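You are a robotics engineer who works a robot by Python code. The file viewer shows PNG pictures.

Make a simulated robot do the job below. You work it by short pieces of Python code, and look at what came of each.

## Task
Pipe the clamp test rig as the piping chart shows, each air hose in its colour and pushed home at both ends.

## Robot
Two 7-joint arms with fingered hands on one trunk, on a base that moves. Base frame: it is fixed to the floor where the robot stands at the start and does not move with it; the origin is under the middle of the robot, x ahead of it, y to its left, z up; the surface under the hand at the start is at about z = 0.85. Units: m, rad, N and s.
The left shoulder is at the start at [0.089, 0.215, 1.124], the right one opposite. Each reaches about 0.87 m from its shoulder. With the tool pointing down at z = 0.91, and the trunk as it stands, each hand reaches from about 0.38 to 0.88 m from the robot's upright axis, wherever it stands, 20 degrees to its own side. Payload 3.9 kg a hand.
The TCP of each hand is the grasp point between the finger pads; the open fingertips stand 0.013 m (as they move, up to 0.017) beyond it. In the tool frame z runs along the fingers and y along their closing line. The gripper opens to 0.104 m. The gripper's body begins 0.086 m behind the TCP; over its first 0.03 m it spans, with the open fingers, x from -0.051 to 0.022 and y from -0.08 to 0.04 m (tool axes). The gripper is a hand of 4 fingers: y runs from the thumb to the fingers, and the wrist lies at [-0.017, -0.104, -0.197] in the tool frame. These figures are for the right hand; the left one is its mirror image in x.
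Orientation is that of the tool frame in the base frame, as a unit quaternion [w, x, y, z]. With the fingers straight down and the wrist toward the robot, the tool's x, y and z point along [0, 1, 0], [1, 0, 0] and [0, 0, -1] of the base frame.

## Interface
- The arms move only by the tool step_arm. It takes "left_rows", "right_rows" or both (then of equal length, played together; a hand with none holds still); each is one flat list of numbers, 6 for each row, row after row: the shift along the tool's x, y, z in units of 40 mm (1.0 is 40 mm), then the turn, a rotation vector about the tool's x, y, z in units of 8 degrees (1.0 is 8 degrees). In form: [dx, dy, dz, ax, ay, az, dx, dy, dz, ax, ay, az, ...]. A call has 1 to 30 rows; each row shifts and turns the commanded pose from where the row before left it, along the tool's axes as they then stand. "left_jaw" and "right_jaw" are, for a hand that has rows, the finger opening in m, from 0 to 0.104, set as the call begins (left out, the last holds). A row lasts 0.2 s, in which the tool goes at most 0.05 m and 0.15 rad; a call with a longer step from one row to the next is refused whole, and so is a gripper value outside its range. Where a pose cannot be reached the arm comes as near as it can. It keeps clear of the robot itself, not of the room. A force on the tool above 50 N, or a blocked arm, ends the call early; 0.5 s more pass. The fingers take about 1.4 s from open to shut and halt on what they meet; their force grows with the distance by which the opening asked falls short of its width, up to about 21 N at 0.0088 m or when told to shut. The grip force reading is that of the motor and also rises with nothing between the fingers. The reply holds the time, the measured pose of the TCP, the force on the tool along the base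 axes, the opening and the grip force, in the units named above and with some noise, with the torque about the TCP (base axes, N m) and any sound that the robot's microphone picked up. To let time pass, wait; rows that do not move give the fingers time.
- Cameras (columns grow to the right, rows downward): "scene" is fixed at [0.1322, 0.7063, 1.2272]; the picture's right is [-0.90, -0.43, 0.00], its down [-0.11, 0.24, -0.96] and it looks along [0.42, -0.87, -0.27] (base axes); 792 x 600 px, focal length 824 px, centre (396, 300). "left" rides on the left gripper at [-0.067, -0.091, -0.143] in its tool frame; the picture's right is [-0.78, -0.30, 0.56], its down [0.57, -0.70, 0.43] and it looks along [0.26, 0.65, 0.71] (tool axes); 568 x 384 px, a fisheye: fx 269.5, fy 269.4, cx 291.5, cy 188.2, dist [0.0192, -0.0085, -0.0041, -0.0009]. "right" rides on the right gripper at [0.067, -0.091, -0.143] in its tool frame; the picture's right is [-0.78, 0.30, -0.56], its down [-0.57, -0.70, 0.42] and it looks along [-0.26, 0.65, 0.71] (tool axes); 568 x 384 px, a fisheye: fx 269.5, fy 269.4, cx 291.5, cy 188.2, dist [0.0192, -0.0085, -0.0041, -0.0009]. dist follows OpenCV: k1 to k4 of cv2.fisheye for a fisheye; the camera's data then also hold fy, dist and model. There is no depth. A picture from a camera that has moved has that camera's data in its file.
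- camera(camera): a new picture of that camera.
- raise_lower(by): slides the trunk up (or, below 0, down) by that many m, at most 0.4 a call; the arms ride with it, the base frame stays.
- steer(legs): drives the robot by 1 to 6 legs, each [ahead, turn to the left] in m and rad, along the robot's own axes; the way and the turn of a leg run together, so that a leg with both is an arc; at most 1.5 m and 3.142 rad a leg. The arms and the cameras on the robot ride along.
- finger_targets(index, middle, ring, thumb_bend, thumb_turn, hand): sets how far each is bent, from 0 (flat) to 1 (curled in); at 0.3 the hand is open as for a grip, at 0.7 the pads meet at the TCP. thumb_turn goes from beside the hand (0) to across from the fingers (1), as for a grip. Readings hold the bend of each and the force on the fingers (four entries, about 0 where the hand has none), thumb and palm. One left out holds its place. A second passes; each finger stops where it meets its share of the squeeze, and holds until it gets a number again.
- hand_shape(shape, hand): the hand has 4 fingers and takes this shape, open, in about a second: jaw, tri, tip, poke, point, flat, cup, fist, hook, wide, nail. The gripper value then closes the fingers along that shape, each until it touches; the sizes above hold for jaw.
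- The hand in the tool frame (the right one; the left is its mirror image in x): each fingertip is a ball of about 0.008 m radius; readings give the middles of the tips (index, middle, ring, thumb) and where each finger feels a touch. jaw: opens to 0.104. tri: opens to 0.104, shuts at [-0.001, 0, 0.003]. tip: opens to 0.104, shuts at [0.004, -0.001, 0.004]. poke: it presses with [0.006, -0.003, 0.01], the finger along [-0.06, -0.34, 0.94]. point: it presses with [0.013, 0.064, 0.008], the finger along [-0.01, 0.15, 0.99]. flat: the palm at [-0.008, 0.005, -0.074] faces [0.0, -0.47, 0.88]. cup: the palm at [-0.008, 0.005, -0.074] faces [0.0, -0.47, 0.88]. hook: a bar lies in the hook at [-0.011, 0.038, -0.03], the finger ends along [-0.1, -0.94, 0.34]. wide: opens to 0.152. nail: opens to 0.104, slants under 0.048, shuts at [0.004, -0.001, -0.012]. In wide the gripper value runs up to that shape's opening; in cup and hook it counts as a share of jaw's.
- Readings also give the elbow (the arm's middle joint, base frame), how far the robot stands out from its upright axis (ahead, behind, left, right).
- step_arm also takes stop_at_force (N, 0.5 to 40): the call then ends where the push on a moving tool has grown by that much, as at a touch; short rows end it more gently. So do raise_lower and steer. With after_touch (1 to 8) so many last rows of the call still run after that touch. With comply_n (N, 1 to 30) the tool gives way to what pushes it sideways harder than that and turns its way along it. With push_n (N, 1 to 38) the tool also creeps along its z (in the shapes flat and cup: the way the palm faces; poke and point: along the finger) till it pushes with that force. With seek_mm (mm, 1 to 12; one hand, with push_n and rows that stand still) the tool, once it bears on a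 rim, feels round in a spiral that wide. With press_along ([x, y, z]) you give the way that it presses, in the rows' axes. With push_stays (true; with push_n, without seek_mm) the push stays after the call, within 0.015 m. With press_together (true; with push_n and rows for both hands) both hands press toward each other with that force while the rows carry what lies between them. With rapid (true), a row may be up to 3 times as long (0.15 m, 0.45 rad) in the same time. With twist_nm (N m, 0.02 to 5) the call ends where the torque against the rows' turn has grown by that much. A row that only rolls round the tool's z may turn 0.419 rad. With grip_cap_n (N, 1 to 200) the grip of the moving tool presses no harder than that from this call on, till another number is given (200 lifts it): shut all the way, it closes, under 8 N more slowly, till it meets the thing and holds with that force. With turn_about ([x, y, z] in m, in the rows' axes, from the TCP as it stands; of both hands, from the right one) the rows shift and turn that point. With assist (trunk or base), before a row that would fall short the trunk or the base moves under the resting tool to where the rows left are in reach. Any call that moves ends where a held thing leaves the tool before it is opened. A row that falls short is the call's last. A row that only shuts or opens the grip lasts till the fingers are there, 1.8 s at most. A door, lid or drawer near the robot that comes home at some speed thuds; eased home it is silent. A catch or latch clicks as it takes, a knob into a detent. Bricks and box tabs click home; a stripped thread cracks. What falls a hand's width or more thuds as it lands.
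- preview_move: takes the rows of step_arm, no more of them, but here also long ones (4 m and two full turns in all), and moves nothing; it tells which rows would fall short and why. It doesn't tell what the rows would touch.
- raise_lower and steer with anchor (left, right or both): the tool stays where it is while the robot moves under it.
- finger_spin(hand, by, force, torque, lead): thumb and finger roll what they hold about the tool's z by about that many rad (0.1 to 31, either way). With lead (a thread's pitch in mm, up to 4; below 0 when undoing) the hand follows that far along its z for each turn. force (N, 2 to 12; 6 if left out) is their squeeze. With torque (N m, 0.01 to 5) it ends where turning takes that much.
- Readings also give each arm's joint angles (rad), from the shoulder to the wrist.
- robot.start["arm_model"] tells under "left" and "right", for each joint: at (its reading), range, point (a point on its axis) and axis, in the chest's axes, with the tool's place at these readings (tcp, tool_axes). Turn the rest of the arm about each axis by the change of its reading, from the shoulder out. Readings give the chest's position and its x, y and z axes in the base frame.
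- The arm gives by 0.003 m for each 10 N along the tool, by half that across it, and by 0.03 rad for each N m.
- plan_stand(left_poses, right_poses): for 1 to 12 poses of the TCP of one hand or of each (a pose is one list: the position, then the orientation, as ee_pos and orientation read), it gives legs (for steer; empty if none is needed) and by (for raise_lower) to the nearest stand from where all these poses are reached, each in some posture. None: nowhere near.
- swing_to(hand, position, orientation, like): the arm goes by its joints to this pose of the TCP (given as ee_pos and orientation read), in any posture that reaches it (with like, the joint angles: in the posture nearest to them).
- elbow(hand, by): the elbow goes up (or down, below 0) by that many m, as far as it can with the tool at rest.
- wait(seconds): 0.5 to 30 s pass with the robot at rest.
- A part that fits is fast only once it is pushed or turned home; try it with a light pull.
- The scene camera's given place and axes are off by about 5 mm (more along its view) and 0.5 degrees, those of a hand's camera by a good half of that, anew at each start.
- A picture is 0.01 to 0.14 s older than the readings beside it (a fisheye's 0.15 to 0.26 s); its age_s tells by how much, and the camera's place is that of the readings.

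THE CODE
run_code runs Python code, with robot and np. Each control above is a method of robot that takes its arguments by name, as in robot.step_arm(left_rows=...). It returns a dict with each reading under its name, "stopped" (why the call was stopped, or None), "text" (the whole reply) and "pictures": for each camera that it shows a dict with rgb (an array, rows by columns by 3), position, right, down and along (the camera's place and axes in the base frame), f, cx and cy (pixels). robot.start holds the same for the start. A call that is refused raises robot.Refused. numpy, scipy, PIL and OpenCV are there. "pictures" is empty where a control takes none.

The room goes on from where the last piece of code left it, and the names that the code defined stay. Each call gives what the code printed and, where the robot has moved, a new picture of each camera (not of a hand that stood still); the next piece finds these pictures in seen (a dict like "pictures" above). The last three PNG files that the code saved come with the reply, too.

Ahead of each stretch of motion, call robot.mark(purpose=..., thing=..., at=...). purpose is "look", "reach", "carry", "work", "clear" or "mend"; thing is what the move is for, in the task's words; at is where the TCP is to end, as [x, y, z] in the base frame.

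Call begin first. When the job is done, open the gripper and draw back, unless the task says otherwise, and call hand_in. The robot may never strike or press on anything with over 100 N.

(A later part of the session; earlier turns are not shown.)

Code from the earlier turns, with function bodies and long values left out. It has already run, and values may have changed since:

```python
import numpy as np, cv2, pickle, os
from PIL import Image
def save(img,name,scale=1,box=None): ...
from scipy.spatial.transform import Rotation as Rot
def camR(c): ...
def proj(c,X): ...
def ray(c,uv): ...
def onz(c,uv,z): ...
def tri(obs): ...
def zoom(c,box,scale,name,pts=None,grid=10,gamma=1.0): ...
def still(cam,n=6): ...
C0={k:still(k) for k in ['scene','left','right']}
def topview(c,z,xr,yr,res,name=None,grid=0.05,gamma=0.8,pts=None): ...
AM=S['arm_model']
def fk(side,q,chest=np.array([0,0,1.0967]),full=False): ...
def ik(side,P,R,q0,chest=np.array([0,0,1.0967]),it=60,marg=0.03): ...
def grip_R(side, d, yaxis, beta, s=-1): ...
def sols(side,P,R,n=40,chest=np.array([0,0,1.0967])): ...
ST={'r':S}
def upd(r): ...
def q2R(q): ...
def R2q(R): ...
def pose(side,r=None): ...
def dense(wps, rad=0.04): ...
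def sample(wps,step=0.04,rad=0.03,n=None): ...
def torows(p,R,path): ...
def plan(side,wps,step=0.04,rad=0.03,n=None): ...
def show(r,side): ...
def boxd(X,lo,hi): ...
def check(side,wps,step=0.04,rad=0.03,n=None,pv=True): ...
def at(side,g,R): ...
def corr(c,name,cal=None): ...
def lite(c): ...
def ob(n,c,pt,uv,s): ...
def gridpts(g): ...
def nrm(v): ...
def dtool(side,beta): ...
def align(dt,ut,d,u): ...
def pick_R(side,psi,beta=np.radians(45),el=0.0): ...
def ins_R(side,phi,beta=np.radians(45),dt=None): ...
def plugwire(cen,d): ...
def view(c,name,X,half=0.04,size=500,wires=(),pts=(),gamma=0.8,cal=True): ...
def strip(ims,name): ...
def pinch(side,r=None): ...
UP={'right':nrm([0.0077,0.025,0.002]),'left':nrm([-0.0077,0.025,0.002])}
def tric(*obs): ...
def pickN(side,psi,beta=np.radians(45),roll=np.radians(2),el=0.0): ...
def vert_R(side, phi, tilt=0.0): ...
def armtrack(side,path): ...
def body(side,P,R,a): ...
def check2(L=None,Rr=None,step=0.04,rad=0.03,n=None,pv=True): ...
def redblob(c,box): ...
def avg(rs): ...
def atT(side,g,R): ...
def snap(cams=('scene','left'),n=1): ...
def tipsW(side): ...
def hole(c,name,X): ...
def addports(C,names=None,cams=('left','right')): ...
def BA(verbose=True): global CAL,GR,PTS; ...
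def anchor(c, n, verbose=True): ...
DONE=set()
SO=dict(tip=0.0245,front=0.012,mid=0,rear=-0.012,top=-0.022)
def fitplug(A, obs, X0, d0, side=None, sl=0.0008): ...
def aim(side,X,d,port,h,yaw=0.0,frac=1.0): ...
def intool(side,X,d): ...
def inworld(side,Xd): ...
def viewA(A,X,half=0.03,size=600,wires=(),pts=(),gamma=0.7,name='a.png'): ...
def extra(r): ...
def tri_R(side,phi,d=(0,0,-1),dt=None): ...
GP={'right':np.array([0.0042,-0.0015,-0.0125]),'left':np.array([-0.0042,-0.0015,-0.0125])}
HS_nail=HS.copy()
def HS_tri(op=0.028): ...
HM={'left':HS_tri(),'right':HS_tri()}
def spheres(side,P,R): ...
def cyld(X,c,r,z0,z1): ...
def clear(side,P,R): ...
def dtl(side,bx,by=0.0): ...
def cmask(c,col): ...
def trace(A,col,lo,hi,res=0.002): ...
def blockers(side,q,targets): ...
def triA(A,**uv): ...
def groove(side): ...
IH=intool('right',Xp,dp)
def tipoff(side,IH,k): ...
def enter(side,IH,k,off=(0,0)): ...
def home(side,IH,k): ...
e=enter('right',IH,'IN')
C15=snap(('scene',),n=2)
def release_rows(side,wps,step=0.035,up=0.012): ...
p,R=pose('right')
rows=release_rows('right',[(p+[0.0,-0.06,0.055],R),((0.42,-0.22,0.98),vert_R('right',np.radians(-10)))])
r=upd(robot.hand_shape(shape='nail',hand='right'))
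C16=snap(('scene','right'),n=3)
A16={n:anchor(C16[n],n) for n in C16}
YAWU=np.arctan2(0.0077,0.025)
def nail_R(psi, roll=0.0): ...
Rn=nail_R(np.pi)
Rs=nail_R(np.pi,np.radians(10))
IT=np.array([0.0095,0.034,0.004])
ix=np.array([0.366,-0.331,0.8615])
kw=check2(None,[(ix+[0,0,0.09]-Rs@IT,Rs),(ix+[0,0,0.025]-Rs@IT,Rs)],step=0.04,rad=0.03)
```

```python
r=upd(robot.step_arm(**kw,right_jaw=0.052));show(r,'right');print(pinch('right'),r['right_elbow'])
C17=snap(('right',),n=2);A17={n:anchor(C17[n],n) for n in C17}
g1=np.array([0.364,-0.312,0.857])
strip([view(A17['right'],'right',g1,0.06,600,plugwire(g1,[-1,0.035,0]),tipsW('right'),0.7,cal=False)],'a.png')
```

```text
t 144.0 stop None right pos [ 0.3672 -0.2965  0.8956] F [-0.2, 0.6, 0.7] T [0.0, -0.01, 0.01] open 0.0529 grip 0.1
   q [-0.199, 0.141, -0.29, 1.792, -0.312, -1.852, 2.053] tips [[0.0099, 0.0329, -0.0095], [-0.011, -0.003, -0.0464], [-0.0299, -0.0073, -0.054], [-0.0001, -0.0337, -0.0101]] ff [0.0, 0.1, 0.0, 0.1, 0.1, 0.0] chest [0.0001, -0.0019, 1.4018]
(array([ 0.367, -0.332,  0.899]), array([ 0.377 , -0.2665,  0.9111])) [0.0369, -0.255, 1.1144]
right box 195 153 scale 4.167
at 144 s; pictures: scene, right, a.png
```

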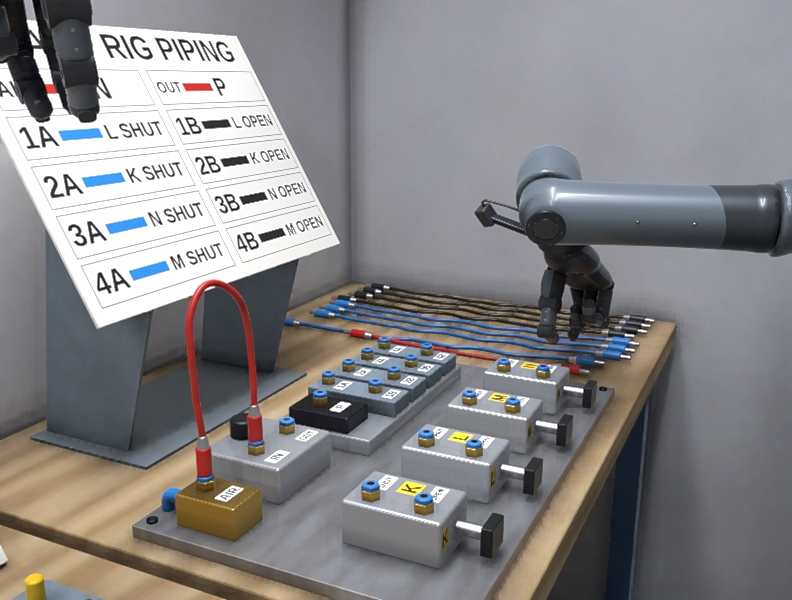

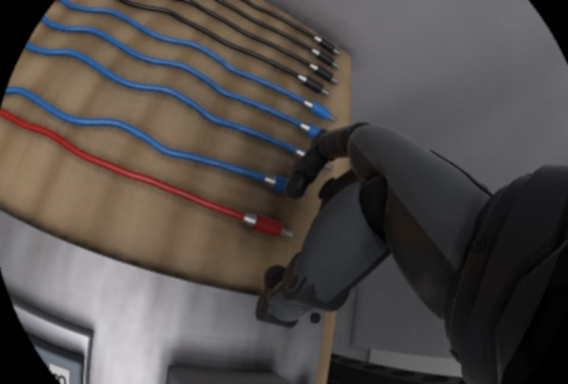

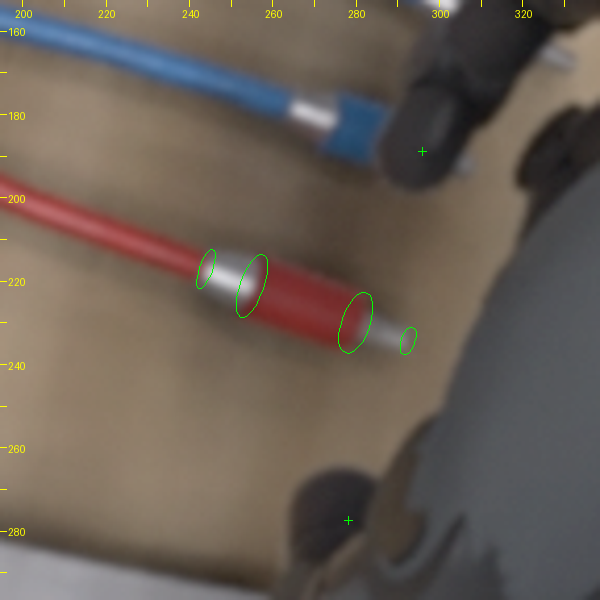

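```python
p,R=pose('right');IT=np.array(r['right_fingertips'][0])
wp=[(np.array(a)-R@IT,R) for a in [(0.366,-0.3275,0.885),(0.366,-0.327,0.872),(0.366,-0.327,0.8625),(0.366,-0.326,0.8615),(0.366,-0.321,0.8615),(0.366,-0.3155,0.8615)]]
r=upd(robot.step_arm(right_rows=torows(p,R,wp)));show(r,'right');print(pinch('right'))
C17=snap(('right',),n=2);A17={n:anchor(C17[n],n,False) for n in C17}
topview(A17['right'],0.857,(0.32,0.42),(-0.38,-0.26),0.0002,'a.png',grid=0.01,pts=tipsW('right')[[0,3]])
```

```text
t 145.7 stop None right pos [ 0.367  -0.2804  0.8584] F [0.1, -0.8, 0.6] T [-0.03, -0.02, 0.0] open 0.0529 grip 0.1
   q [-0.171, 0.232, -0.408, 1.703, -0.201, -1.794, 2.211] tips [[0.0099, 0.0329, -0.0095], [-0.011, -0.003, -0.0464], [-0.0299, -0.0073, -0.054], [-0.0001, -0.0337, -0.0101]] ff [0.1, 0.0, 0.1, 0.0, 0.0, 0.0] chest [0.0001, 0.0006, 1.4006]
(array([ 0.3667, -0.3159,  0.8619]), array([ 0.3769, -0.2504,  0.8739]))
at 146 s; pictures: scene, right, a.png
```

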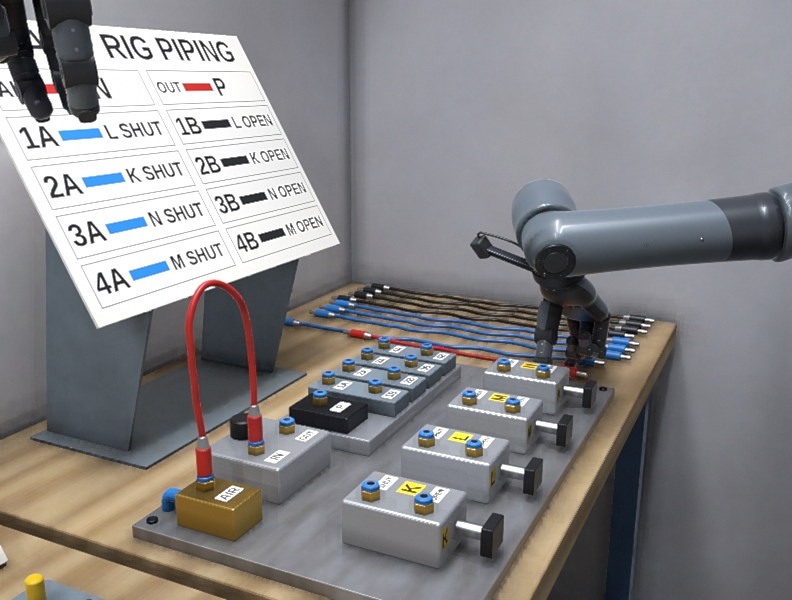

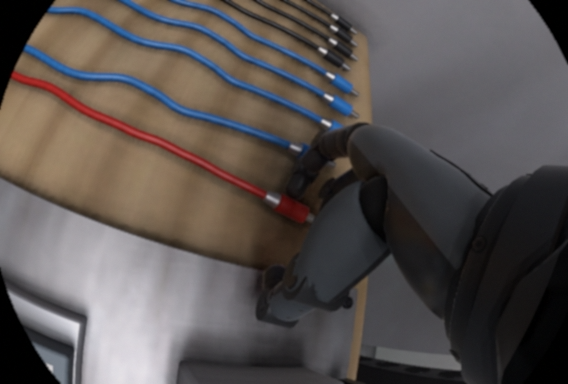

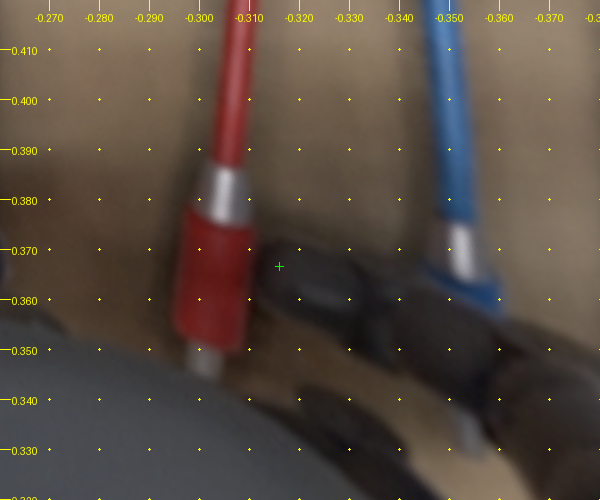

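```python
def nail_close(lift=0.02):
    p,R=pose('right');dn=[float(v) for v in R.T@np.array([0,0,-1.])]
    r=upd(robot.step_arm(right_rows=[0]*12,right_jaw=0.0,grip_cap_n=5,push_n=3,press_along=dn));print('shut',r['right_finger forces'],r['right_force'],np.round(pinch('right'),4))
    p,R=pose('right')
    r=upd(robot.step_arm(right_rows=plan('right',[(p+[0,0,lift],R)],n=3)));print('lift',r['stopped'],r['right_finger forces'],r['right_opening'],r['right_fingertips'][0],r['right_fingertips'][3])
    return r
GP['right']=np.array([0.0046,-0.0005,-0.0125])
g1=np.array([0.3645,-0.3035,0.857]);Rn=nail_R(np.radians(175))
r=upd(robot.step_arm(right_rows=plan('right',[at('right',np.r_[g1[:2]+[0.002,0.008],0.877],Rn)],n=2)))
r=upd(robot.step_arm(right_rows=plan('right',[at('right',np.r_[g1[:2],0.877],Rn)],n=2),right_jaw=0.018));print(pinch('right'))
r=upd(robot.step_arm(right_rows=plan('right',[at('right',np.r_[g1[:2],0.855],Rn)],n=5),stop_at_force=2.5));print(r['stopped'],pinch('right'))
if np.mean(pinch('right'),0)[2]<0.8615: r=nail_close()
```

```text
(array([ 0.3622, -0.3222,  0.8764]), array([ 0.3675, -0.2859,  0.877 ]))
stopped in row 5 (right hand): the force on the tool changed by as much as was asked; the commanded pose now lies on the row's line, as far along as the tool got (array([ 0.3616, -0.3182,  0.8583]), array([ 0.3661, -0.2831,  0.8588]))
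shut [4.7, 0.0, 0.1, 0.1, 4.1, 0.1] [1.0, -0.4, 2.0] [[ 0.3628 -0.3119  0.8573]
 [ 0.3656 -0.2874  0.8599]]
lift None [3.3, 0.0, 0.0, 0.1, 3.2, 0.1] 0.0087 [0.0075, 0.0095, -0.0117] [-0.0004, -0.0139, -0.014]
at 152 s; pictures: scene, right
```

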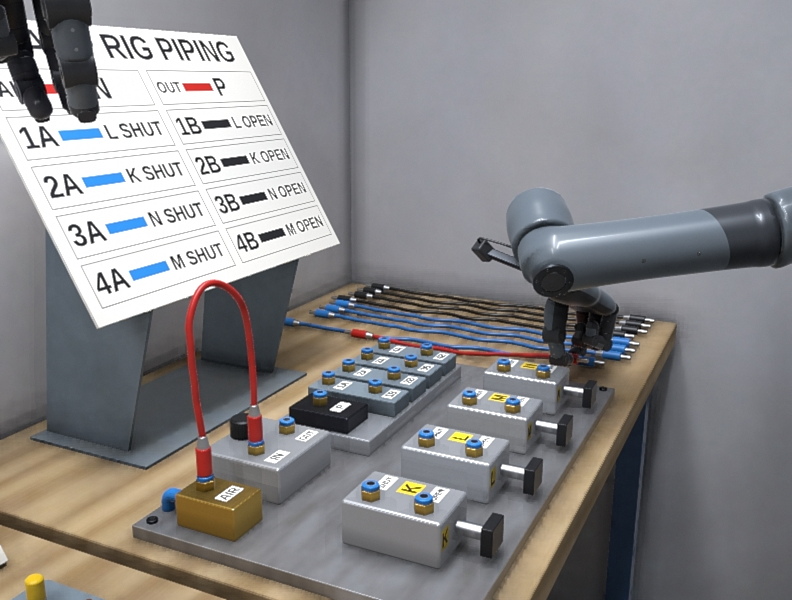

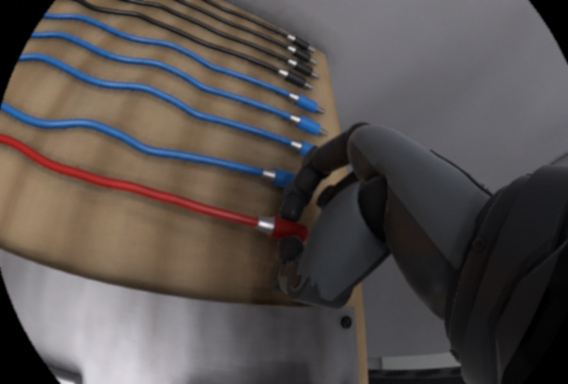

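```python
def shaped(start,path,T):
    # moving average over one swing period (T rows) cancels the swing
    k=int(np.ceil(T));w=np.ones(k);w[-1]=T-(k-1);w/=w.sum()
    seq=[start]*(k-1)+list(path)+[path[-1]]*(k-1);P=np.array([a[0] for a in seq]);Q=np.array([Rot.from_matrix(a[1]).as_quat() for a in seq])
    for i in range(1,len(Q)):
        if Q[i]@Q[i-1]<0:Q[i]*=-1
    return [(w@P[i:i+k],Rot.from_quat(w@Q[i:i+k]).as_matrix()) for i in range(len(seq)-k+1)]
def mk(side,wps,step=0.04,rad=0.03,n=None,T=None):
    st=pose(side);sp=sample([st]+[(np.array(a,float),b_) for a,b_ in wps],step,rad,n)
    return shaped(st,sp,T) if T else sp
def both(L=None,Rr=None,pv=True,delayL=0,delayR=0):
    sp={'left':[pose('left')]*delayL+list(L or []),'right':[pose('right')]*delayR+list(Rr or [])};n=max(len(v) for v in sp.values())
    act=[s for s,v in (('left',L),('right',Rr)) if v]
    for s in sp: sp[s]=sp[s]+[sp[s][-1] if sp[s] else pose(s)]*(n-len(sp[s]))
    tr={s:armtrack(s,sp[s]) for s in sp};dm=[]
    for i in range(n):
        Xl,rl=body('left',*sp['left'][i],tr['left'][i]);Xr,rr=body('right',*sp['right'][i],tr['right'][i])
        D=np.linalg.norm(Xl[:,None]-Xr[None],axis=2)-rl[:,None]-rr[None];j=np.unravel_index(D.argmin(),D.shape);dm.append((round(float(D.min()),3),i,int(j[0]),int(j[1])))
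    print('rows',n,'hand-hand',min(dm));kw={};ST['ok']=min(dm)[0]>0.005
    for s in act:
        cs=[clear(s,*a) for a in sp[s]];bad={k:min((c[k][0],i,c[k][1]) for i,c in enumerate(cs)) for k in cs[0] if min(c[k][0] for c in cs)<0.012}
        print(' ',s,bad,'q',np.round(tr[s][-1][0],2),'elbow',np.round(tr[s][-1][1],2));kw[s+'_rows']=torows(*pose(s),sp[s])
    if pv:
        t=robot.preview_move(**kw)['text'].split('\n')[0]
        if 'every row' not in t: print(t);ST['ok']=False
    return kw
def go(kw,**a):
    assert ST['ok'],'path not ok'
    r=upd(robot.step_arm(**kw,**a))
    for s in ('left','right'):
        if s+'_rows' in kw: print(s,'t',r['t'],r['stopped'] or '',np.array(r[s+'_ee_pos']),'F',r[s+'_force'],'ff',r[s+'_finger forces'][:5],r.get('heard') or '')
    return r
def rollA(phi,roll): return vert_R('right',np.radians(phi))@Rot.from_rotvec([-np.radians(roll),0,0]).as_matrix()
print(rollA(0,20))
HM['left']=HS_tri(0.035);SKIP=set()
R_=mk('right',[((0.40,-0.31,0.98),rollA(-85,0)),((0.47,-0.33,1.10),rollA(-30,10)),((0.48,-0.33,1.25),rollA(0,20)),((0.47,-0.075,1.29),rollA(5,25))],step=0.04,T=5.5)
L_=mk('left',[((0.45,0.22,1.12),tri_R('left',np.radians(-25))),((0.445,0.085,1.015),tri_R('left',np.radians(-20)))],step=0.025)
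kw=both(L_,R_,delayL=8)
```

```text
[[ 0.      0.9397  0.342 ]
 [ 1.      0.      0.    ]
 [ 0.      0.342  -0.9397]]
rows 30 hand-hand (0.189, 28, 22, 25)
  left {} q [ 0.3   1.1  -1.13  2.22 -0.04 -0.72  1.31] elbow [0.15 0.47 1.26]
  right {} q [ 0.03 -0.37 -0.65  2.43 -0.67 -1.54  0.06] elbow [ 0.1  -0.1   1.14]
right hand would fall short: row 22, 23, 24, 25, 26, 27, 28, 30 (row 22: joint 2, 4 at its end (1 is at the shoulder); short by 0.022 m and 0.035 rad; another posture of the arm reaches the last pose; with assist the robot looks for a place from which the rows are in reach)
at 155 s; pictures: scene
```

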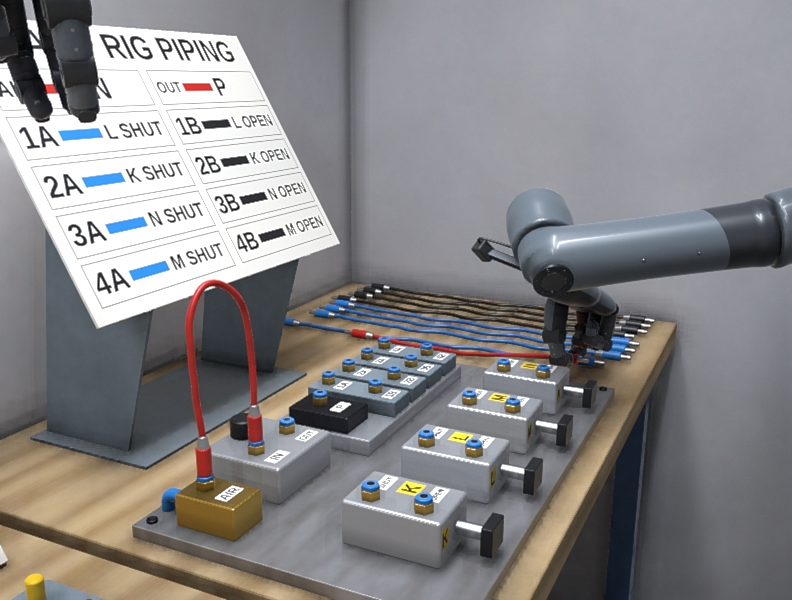

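```python
def sim(side,path,every=5):
    t=armtrack(side,path);rg=np.array(AM[side]['range']);m=[np.minimum(a[0]-rg[:,0],rg[:,1]-a[0]) for a in t]
    i=int(np.argmin([x.min() for x in m]));print('  n',len(path),'margin %.2f'%m[i].min(),'row',i,'joint',m[i].argmin()+1,'end q',np.round(t[-1][0],2),'elbow',np.round(t[-1][1],2))
for W in [[((0.42,-0.31,0.98),rollA(-85,0)),((0.53,-0.33,1.10),rollA(-25,0)),((0.55,-0.33,1.25),rollA(25,5)),((0.52,-0.06,1.29),rollA(40,15))],
          [((0.42,-0.31,0.98),rollA(-60,0)),((0.52,-0.33,1.08),rollA(10,0)),((0.54,-0.33,1.25),rollA(40,5)),((0.52,-0.06,1.29),rollA(45,15))],
          [((0.42,-0.32,0.95),rollA(-50,0)),((0.50,-0.34,1.05),rollA(30,0)),((0.54,-0.33,1.25),rollA(50,10)),((0.52,-0.06,1.29),rollA(50,20))]]:
    sim('right',mk('right',W,step=0.044,T=5.5))
```

```text
n 31 margin 0.10 row 5 joint 6 end q [ 0.59  0.81 -0.42  2.36  0.86 -1.34  0.47] elbow [ 0.25 -0.41  1.25]
  n 33 margin 0.14 row 0 joint 6 end q [ 0.69  1.07 -0.53  2.36  1.05 -1.1   0.48] elbow [ 0.24 -0.45  1.32]
  n 37 margin 0.14 row 0 joint 6 end q [ 0.73  1.27 -0.63  2.37  1.14 -0.8   0.44] elbow [ 0.22 -0.47  1.36]
at 155 s; pictures: none, as the robot has not moved
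```

```python
R_=mk('right',[((0.42,-0.31,0.98),rollA(-85,0)),((0.53,-0.33,1.10),rollA(-25,0)),((0.55,-0.33,1.25),rollA(22,5)),((0.52,-0.06,1.29),rollA(35,15))],step=0.046,T=5.5)
L_=mk('left',[((0.45,0.22,1.12),tri_R('left',np.radians(-25))),((0.45,0.085,1.02),tri_R('left',np.radians(-20)))],step=0.025)
kw=both(L_,R_,delayL=8)
robot.mark(purpose='carry',thing='second red hose',at=[0.52,-0.06,1.29])
r=go(kw,left_jaw=0.035,right_jaw=0.0,grip_cap_n=8)
def blob(c,col,uv,h=45,k=9):
    x0,y0=max(0,int(uv[0])-h),max(0,int(uv[1])-h);m=cmask(c,col)[y0:y0+2*h,x0:x0+2*h].astype(np.uint8)
    m=cv2.morphologyEx(m,cv2.MORPH_OPEN,np.ones((k+4,k),np.uint8));n,lab,st,cen=cv2.connectedComponentsWithStats(m)
    if n<2: return None
    j=1+st[1:,4].argmax();return np.round(cen[j]+[x0,y0],1)
uv=proj(corr(C0['scene'],'scene'),np.array([0.48,0,1.0]))[0]
for i in range(6): print(blob(robot.camera(camera='scene')['pictures']['scene'],'red',uv,60))
```

```text
rows 30 hand-hand (0.224, 29, 3, 0)
  left {} q [ 0.32  1.11 -1.13  2.22 -0.01 -0.72  1.31] elbow [0.16 0.47 1.26]
  right {} q [ 0.6   0.8  -0.46  2.38  0.76 -1.38  0.57] elbow [ 0.25 -0.4   1.25]
left t 164.3  [0.45   0.0844 1.02  ] F [-0.3, -0.4, 0.0] ff [0.0, 0.1, 0.1, 0.0, 0.1] 
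right t 164.3  [ 0.5189 -0.0595  1.2904] F [-0.3, 0.1, -0.3] ff [6.9, 0.0, 0.0, 0.0, 7.3] 
[377.5 311.9]
[432.1 309.9]
[418. 312.]
None
[432.1 310.3]
None
at 166 s; pictures: scene, right, left
```

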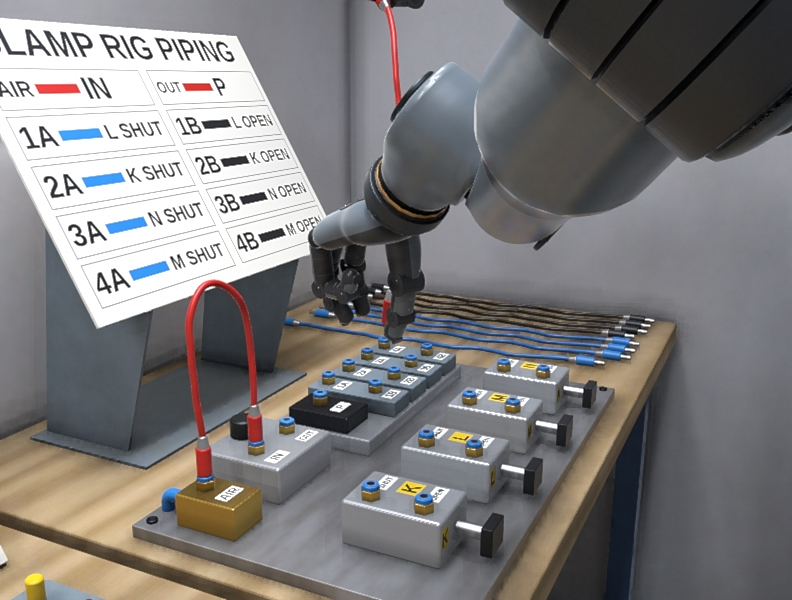

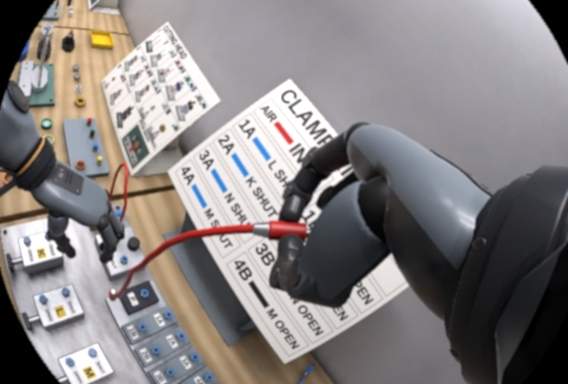

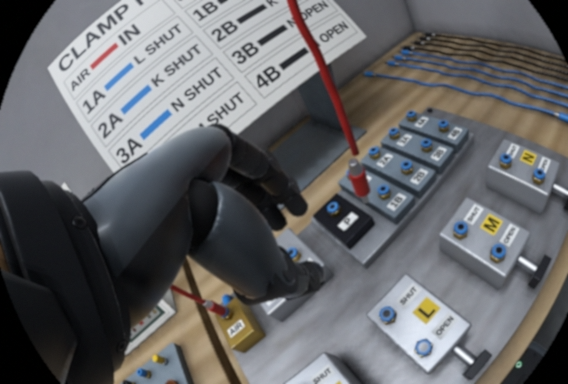

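```python
r=upd(robot.wait(seconds=9))
def lblob(n,col,X,k):
    c=robot.camera(camera=n)['pictures'][n];return blob(c,col,proj(corr(c,n),X)[0],60,k)
for i in range(4): print(lblob('left','red',np.array([0.46,0,1.0]),9))
C18=snap(('scene','left','right'),n=2);A18={n:anchor(C18[n],n,False) for n in C18}
viewA(A18,np.array([0.46,0.0,1.0]),0.05,500)
```

```text
[378.2 187.7]
[378.2 187.3]
[378.2 187.7]
[378.2 187.3]
scene box 353 263 scale 5.0
left box 315 111 scale 4.167
right box 82 275 scale 8.065
at 179 s; pictures: scene, a.png
```

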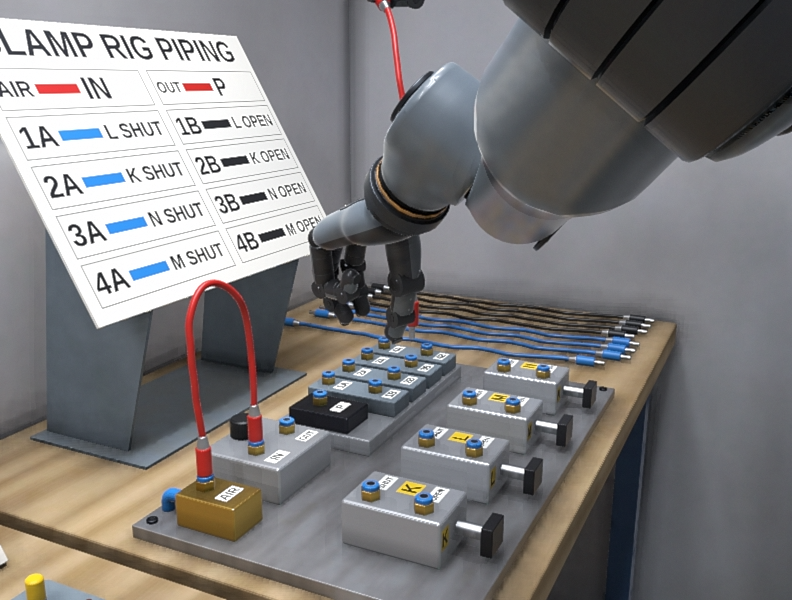

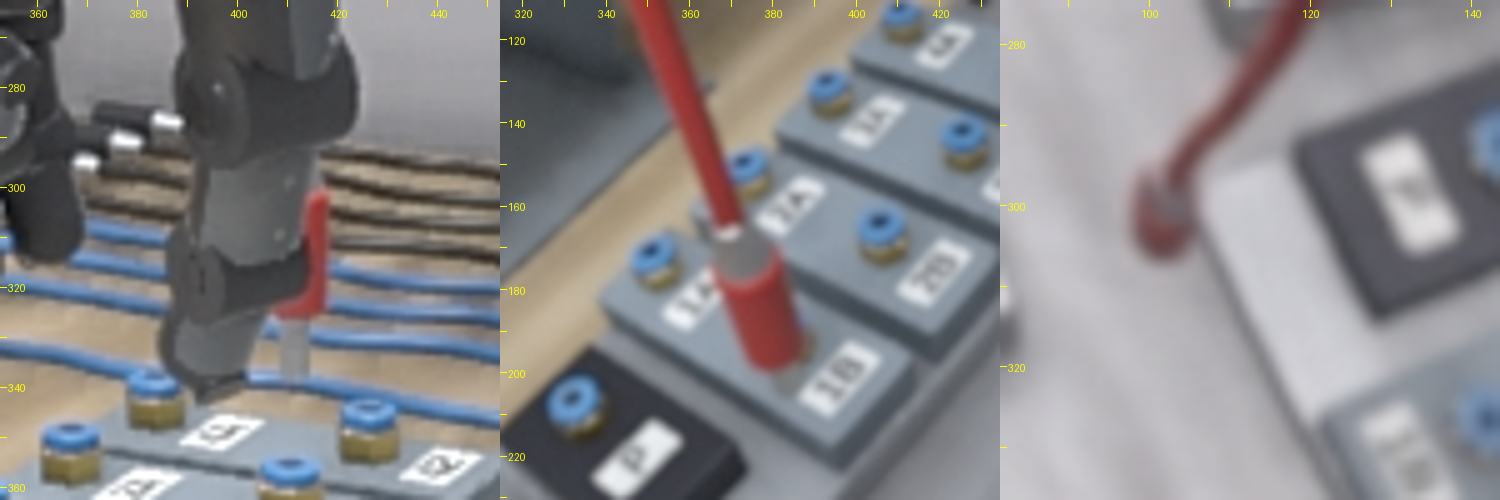

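```python
TG0={'left':np.array([0.0017,0.0012,0.0035]),'right':np.array([-0.0017,0.0012,0.0035])};TG={k:v.copy() for k,v in TG0.items()}
def grab(side,gb,phi,bx=21,by=4,back=0.035,close=True,thing='hose plug',up=0.004):
    TG[side]=TG0[side].copy();HM[side]=HS_tri(0.035)
    Rg=tri_R(side,np.radians(phi),dt=dtl(side,np.radians(bx),np.radians(by)));P,_=atT(side,gb+[0,0,up],Rg)
    ring=nrm(Rg[:,0]*[1,1,0])*(1 if side=='left' else -1)
    robot.mark(purpose='reach',thing=thing,at=[float(v) for v in P])
    m=mk(side,[(P+back*ring+[0,0,0.003],Rg),(P,Rg)],step=0.025,rad=0.012)
    go(both(*((m,None) if side=='left' else (None,m))),**{side+'_jaw':0.035})
    c=robot.camera(camera=side)['pictures'][side];im=view(c,side,gb,0.035,350,plugwire(gb,[0,0,-1]),gamma=.6);ims=[im]
    if close:
        r=upd(robot.step_arm(**{side+'_rows':[0]*6,side+'_jaw':0.0},grip_cap_n=200));ff=r[side+'_finger forces'];print('grip',ff,r[side+'_fingertips'])
        HM[side]=HS_tri(0.004);ST['held']=ff[0]>2 and ff[1]>2 and ff[4]>4
        c=robot.camera(camera=side)['pictures'][side];ims.append(view(c,side,gb,0.035,350,gamma=.6))
    strip(ims,'b.png')
gb=triA(A18,scene=(411.5,313.2),left=(376.8,182.5),right=(101.7,301.3))
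grab('left',gb,-20,thing='second red hose, hanging plug')
```

```text
tri [0.446  0.0116 1.0057] [array([-0.4, -0.6]), array([0.2, 0.9]), array([0.1, 0.3])]
rows 7 hand-hand (0.202, 6, 3, 12)
  left {} q [ 0.42  0.92 -1.17  2.13  0.2  -0.74  1.28] elbow [0.19 0.43 1.23]
left t 180.5  [0.4457 0.0115 1.0128] F [0.4, 0.2, -0.5] ff [0.0, 0.0, 0.0, 0.1, 0.0] 
left box 246 195 scale 3.571
grip [0.2, 10.7, 0.0, 0.0, 18.1, 0.0] [[-0.0061, -0.0001, 0.0037], [0.0104, 0.0099, 0.0027], [0.0294, -0.0071, -0.0588], [-0.001, -0.0097, 0.0021]]
left box 246 195 scale 3.571
at 183 s; pictures: scene, left, b.png
```

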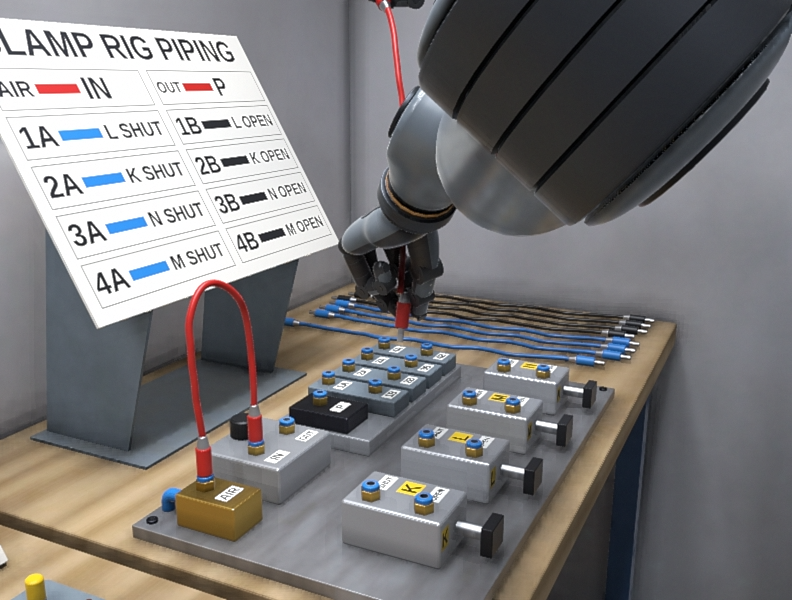

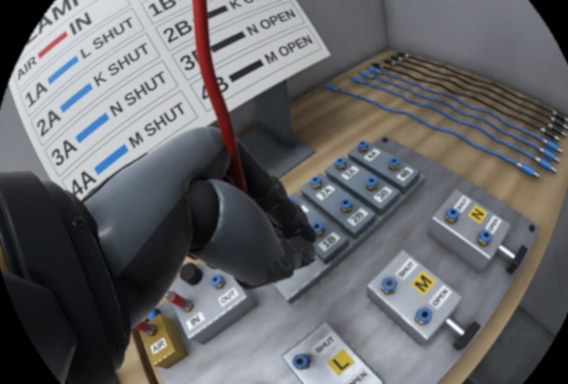

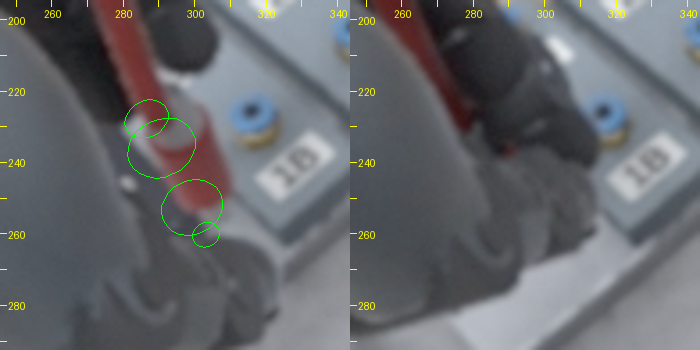

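```python
robot.mark(purpose='mend',thing='second red hose, hanging plug',at=list(pose('left')[0]))
r=upd(robot.step_arm(left_rows=[0]*6,left_jaw=0.024));r=upd(robot.wait(seconds=2.5))
ims=[]
for i in range(3):
    c=robot.camera(camera='left')['pictures']['left'];ims.append(view(c,'left',gb,0.03,330,plugwire(gb,[0,0,-1]),gamma=.6))
for i in range(2):
    c=robot.camera(camera='scene')['pictures']['scene'];ims.append(view(c,'scene',gb,0.03,330,plugwire(gb,[0,0,-1]),tipsW('left'),gamma=.6))
strip(ims,'b.png')
```

```text
left box 253 202 scale 3.929
left box 253 202 scale 3.929
left box 253 202 scale 3.929
scene box 380 281 scale 5.323
scene box 380 281 scale 5.323
at 188 s; pictures: scene, left, b.png
```

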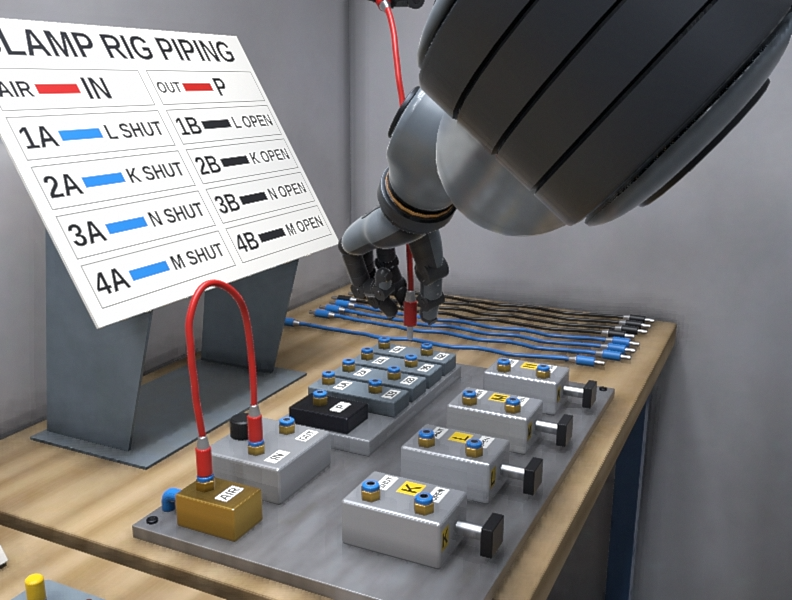

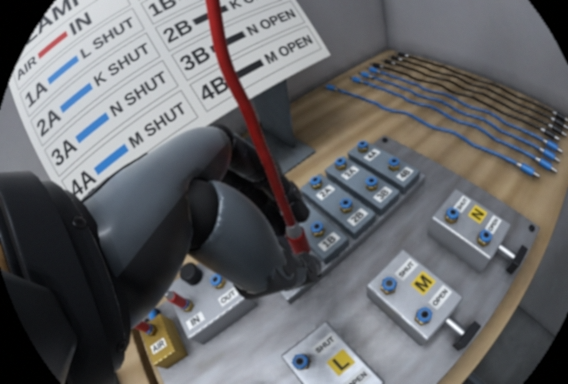

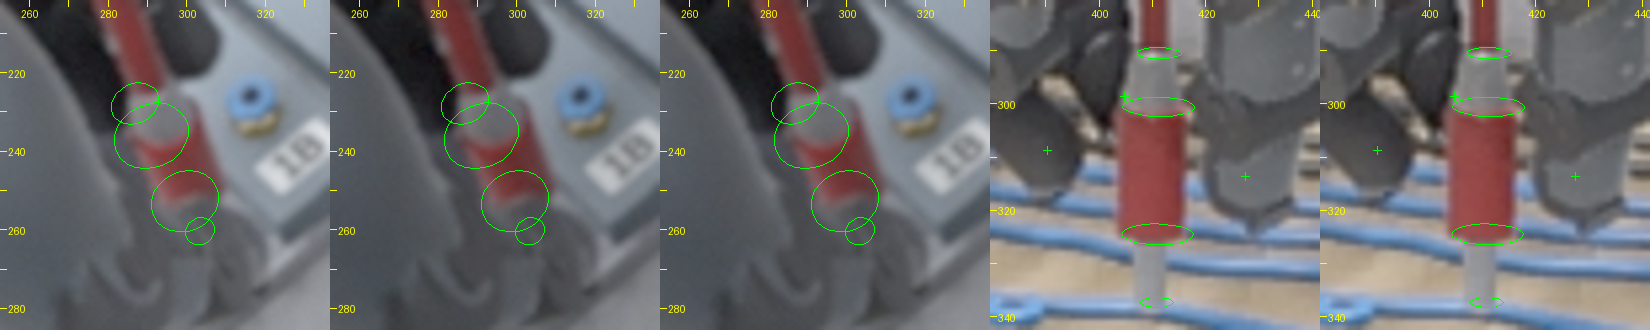

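```python
import inspect, time
S=snap(('scene','left','right'),3)
A={n:anchor(S[n],n) for n in S}
print(gb, pose('left'), pose('right'))
viewA(A,gb,0.04,500,plugwire(gb,[0,0,-1]))
Image.fromarray(S['scene']['rgb']).save('s.png')
strip([Image.fromarray(S['left']['rgb']),Image.fromarray(S['right']['rgb'])],'h.png')
print(ST['r']['text'])
```

```text
left anchor ['OUT', 'A2', 'A3', 'B1', 'B2', 'B3', 'B4', 'NS', 'NO', 'MS', 'MO', 'LS'] [-0.9  0.1  0.5  1.5  2.1  0.9] res 0.3
[0.446  0.0116 1.0057] (array([0.446 , 0.0117, 1.013 ]), array([[ 0.3405,  0.9384, -0.059 ],
       [ 0.8681, -0.3378, -0.3636],
       [-0.3612,  0.0726, -0.9297]])) (array([ 0.5191, -0.06  ,  1.2903]), array([[-0.5711,  0.7924,  0.2145],
       [ 0.8209,  0.5524,  0.1452],
       [-0.0034,  0.259 , -0.9659]]))
scene box 370 271 scale 6.098
left box 240 187 scale 4.386
right box 76 276 scale 10.0
t: 187.5
left_ee_pos: [0.446, 0.0117, 1.013]
left_orientation: [0.135, 0.807, 0.559, -0.13]
left_force: [-0.4, -0.6, -0.2]
left_mean force: [-0.02, 0.06, 0.03]
left_wrist_torque: [-0.01, 0.02, 0.02]
left_opening: 0.0226
left_grasp_force: 0.0
left_shape: tri
left_bend: [0.61, 0.61, 0.95, 0.62, 1.0]
left_finger forces: [0.0, 0.0, 0.1, 0.1, 0.0, 0.1]
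left_fingertips: [[-0.0097, 0.0193, 0.0044], [0.0105, 0.0197, 0.004], [0.0292, -0.0066, -0.0533], [-0.0001, -0.0208, 0.003]]
left_joint angles: [0.422, 0.935, -1.176, 2.142, 0.195, -0.731, 1.299]
left_elbow: [0.1903, 0.4325, 1.2342]
right_ee_pos: [0.5191, -0.06, 1.2903]
right_orientation: [0.062, 0.459, 0.879, 0.115]
right_force: [-0.4, 0.4, -1.0]
right_mean force: [0.12, 0.05, -0.17]
right_wrist_torque: [0.0, -0.02, 0.0]
right_opening: 0.006
right_grasp_force: 8.1
right_shape: nail
right_bend: [0.75, 1.0, 1.0, 0.5, 1.0]
right_finger forces: [8.1, 0.0, 0.1, 0.0, 8.1, 0.0]
right_fingertips: [[0.0091, 0.0095, -0.0116], [-0.0108, -0.0032, -0.0575], [-0.0297, -0.0053, -0.0642], [-0.0001, -0.0131, -0.0135]]
right_touch: [[0.0067, 0.0047, -0.009], -, -, [0.0029, -0.0081, -0.01]]
right_joint angles: [0.599, 0.791, -0.461, 2.384, 0.749, -1.395, 0.571]
right_elbow: [0.2501, -0.3981, 1.2487]
trunk travel left (down, up): [-0.854, 0.086]
robot x, y, heading: [-0.003, -0.0004, 0.003]
stands out: [0.557, 0.235, 0.499, 0.478]
chest position: [-0.0014, 0.0007, 1.4011]
chest axes: [[1.0, 0.0, -0.0002], [0.0, 1.0, 0.0], [0.0002, 0.0, 1.0]]
at 188 s; pictures: a.png, s.png, h.png
```

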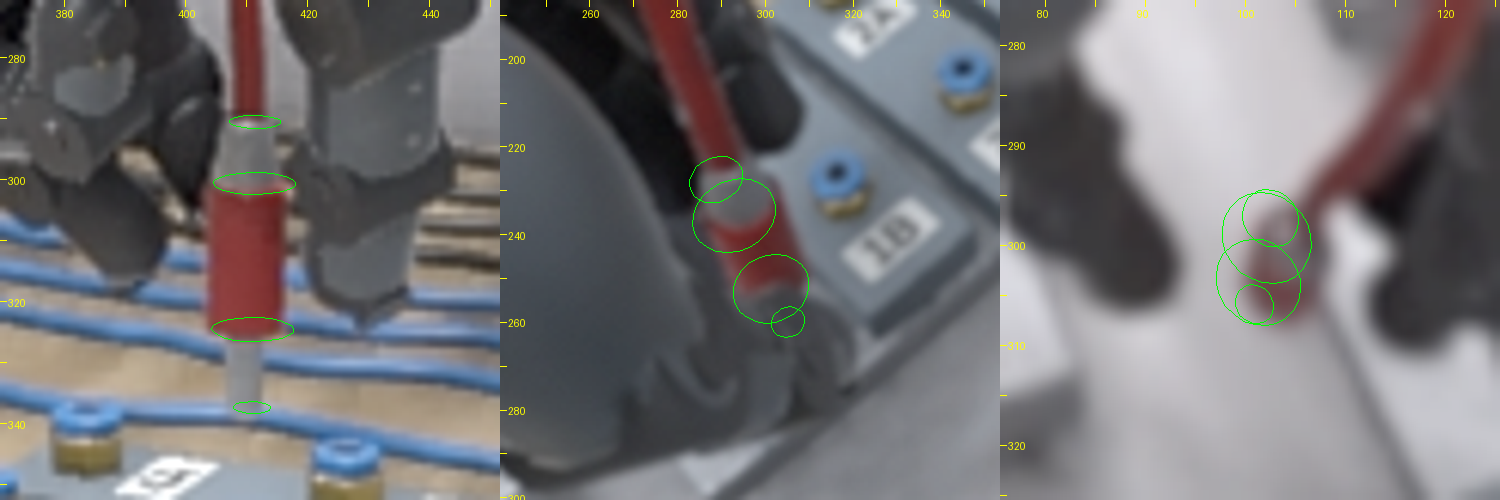

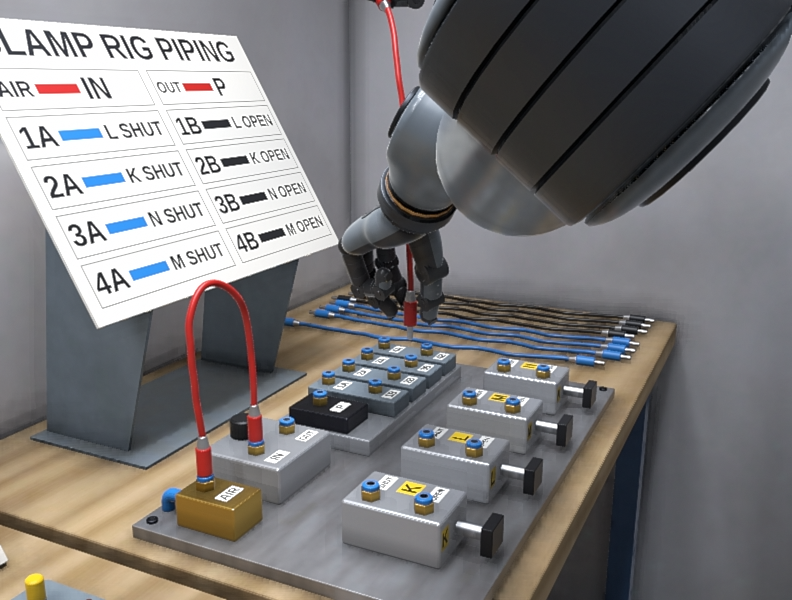

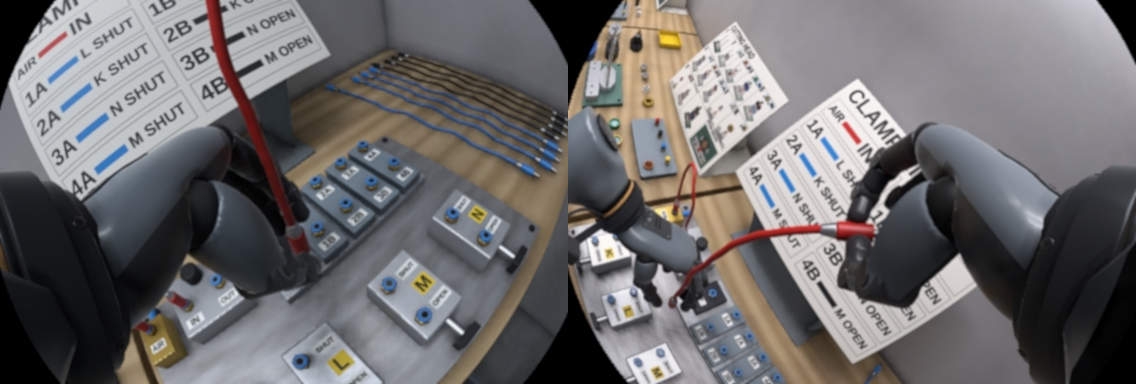

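```python
X,d=fitplug(A,[('scene','tip',(409.7,337.3),.5),('scene','front',(409.8,324.5),.5),('scene','rear',(409.7,300.6),.5),('left','rear',(295.6,233.2),.7),('left','front',(304.0,250.5),1.0),('right','rear',(103.6,299.5),1.0)],gb,[0,0,-1])
print(intool('left',X,d), TG0['left'])
viewA(A,gb,0.04,500,plugwire(X,d))
```

```text
res [ 0.3  0.3  0.6  0.4  1.7  0.7 -1.7 -0.7 -1.5 -1.3  0.3  1.1  0.   0. ]
centre [0.4479 0.0093 1.0046] dir [ 0.011 -0.005 -1.   ] tip [0.4481 0.0092 0.9796]
(array([0.0016, 0.002 , 0.0086]), array([ 0.3604, -0.0607,  0.9308])) [0.0017 0.0012 0.0035]
scene box 370 271 scale 6.098
left box 240 187 scale 4.386
right box 76 276 scale 10.0
at 188 s; pictures: a.png
```

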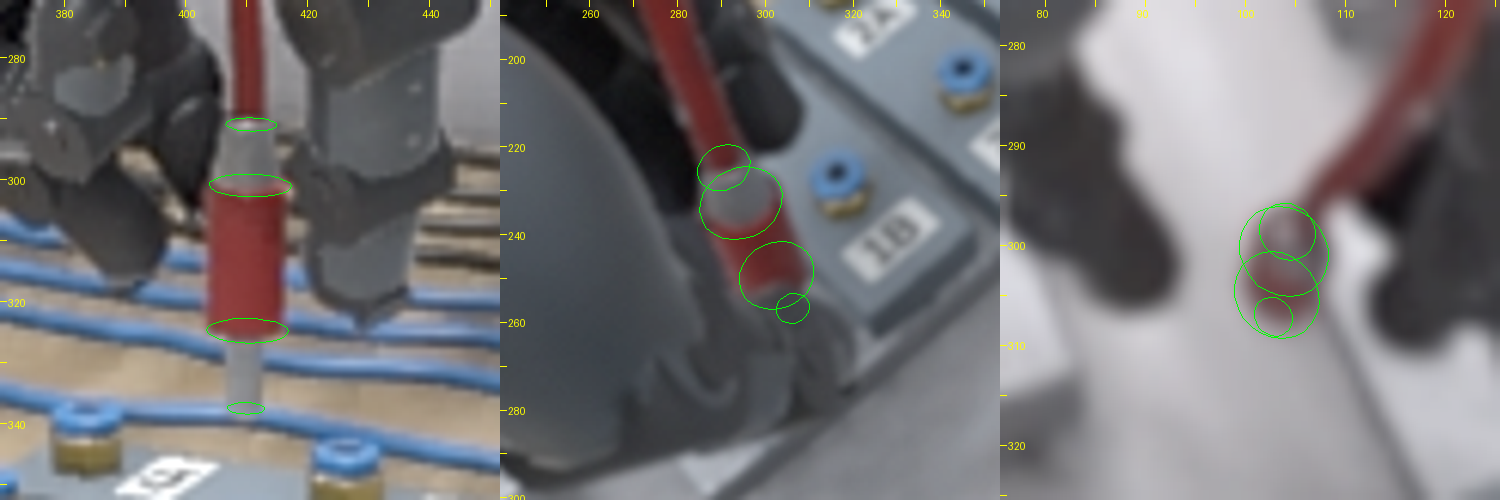

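```python
robot.mark(purpose='reach',thing='red hose plug',at=[float(v) for v in pose('left')[0]])
r=upd(robot.step_arm(left_rows=[0]*6,left_jaw=0.0,grip_cap_n=200));ff=r['left_finger forces'];print('grip',ff,r['left_fingertips'],r['right_finger forces'],r['right_grasp_force'])
HM['left']=HS_tri(0.004)
S=snap(('scene','left'),3);A={n:anchor(S[n],n) for n in S}
TG['left']=groove('left');print(TG['left'])
viewA(A,X,0.035,600,plugwire(X,d))
```

```text
grip [9.8, 12.5, 0.0, 0.0, 18.5, 0.1] [[-0.0083, 0.0114, 0.0047], [0.0118, 0.011, 0.0045], [0.0296, -0.0072, -0.0589], [0.0, -0.0071, 0.002]] [8.0, 0.0, 0.1, 0.0, 8.3, 0.1] 7.4
left anchor ['OUT', 'A2', 'A3', 'A4', 'B1', 'B2', 'B3', 'B4', 'NS', 'NO', 'MS', 'MO', 'LS'] [-1.   0.1  0.5  1.5  1.7  1. ] res 0.4
[0.0017 0.0038 0.0033]
scene box 374 276 scale 8.333
left box 249 192 scale 6.122
at 191 s; pictures: scene, left, a.png
```

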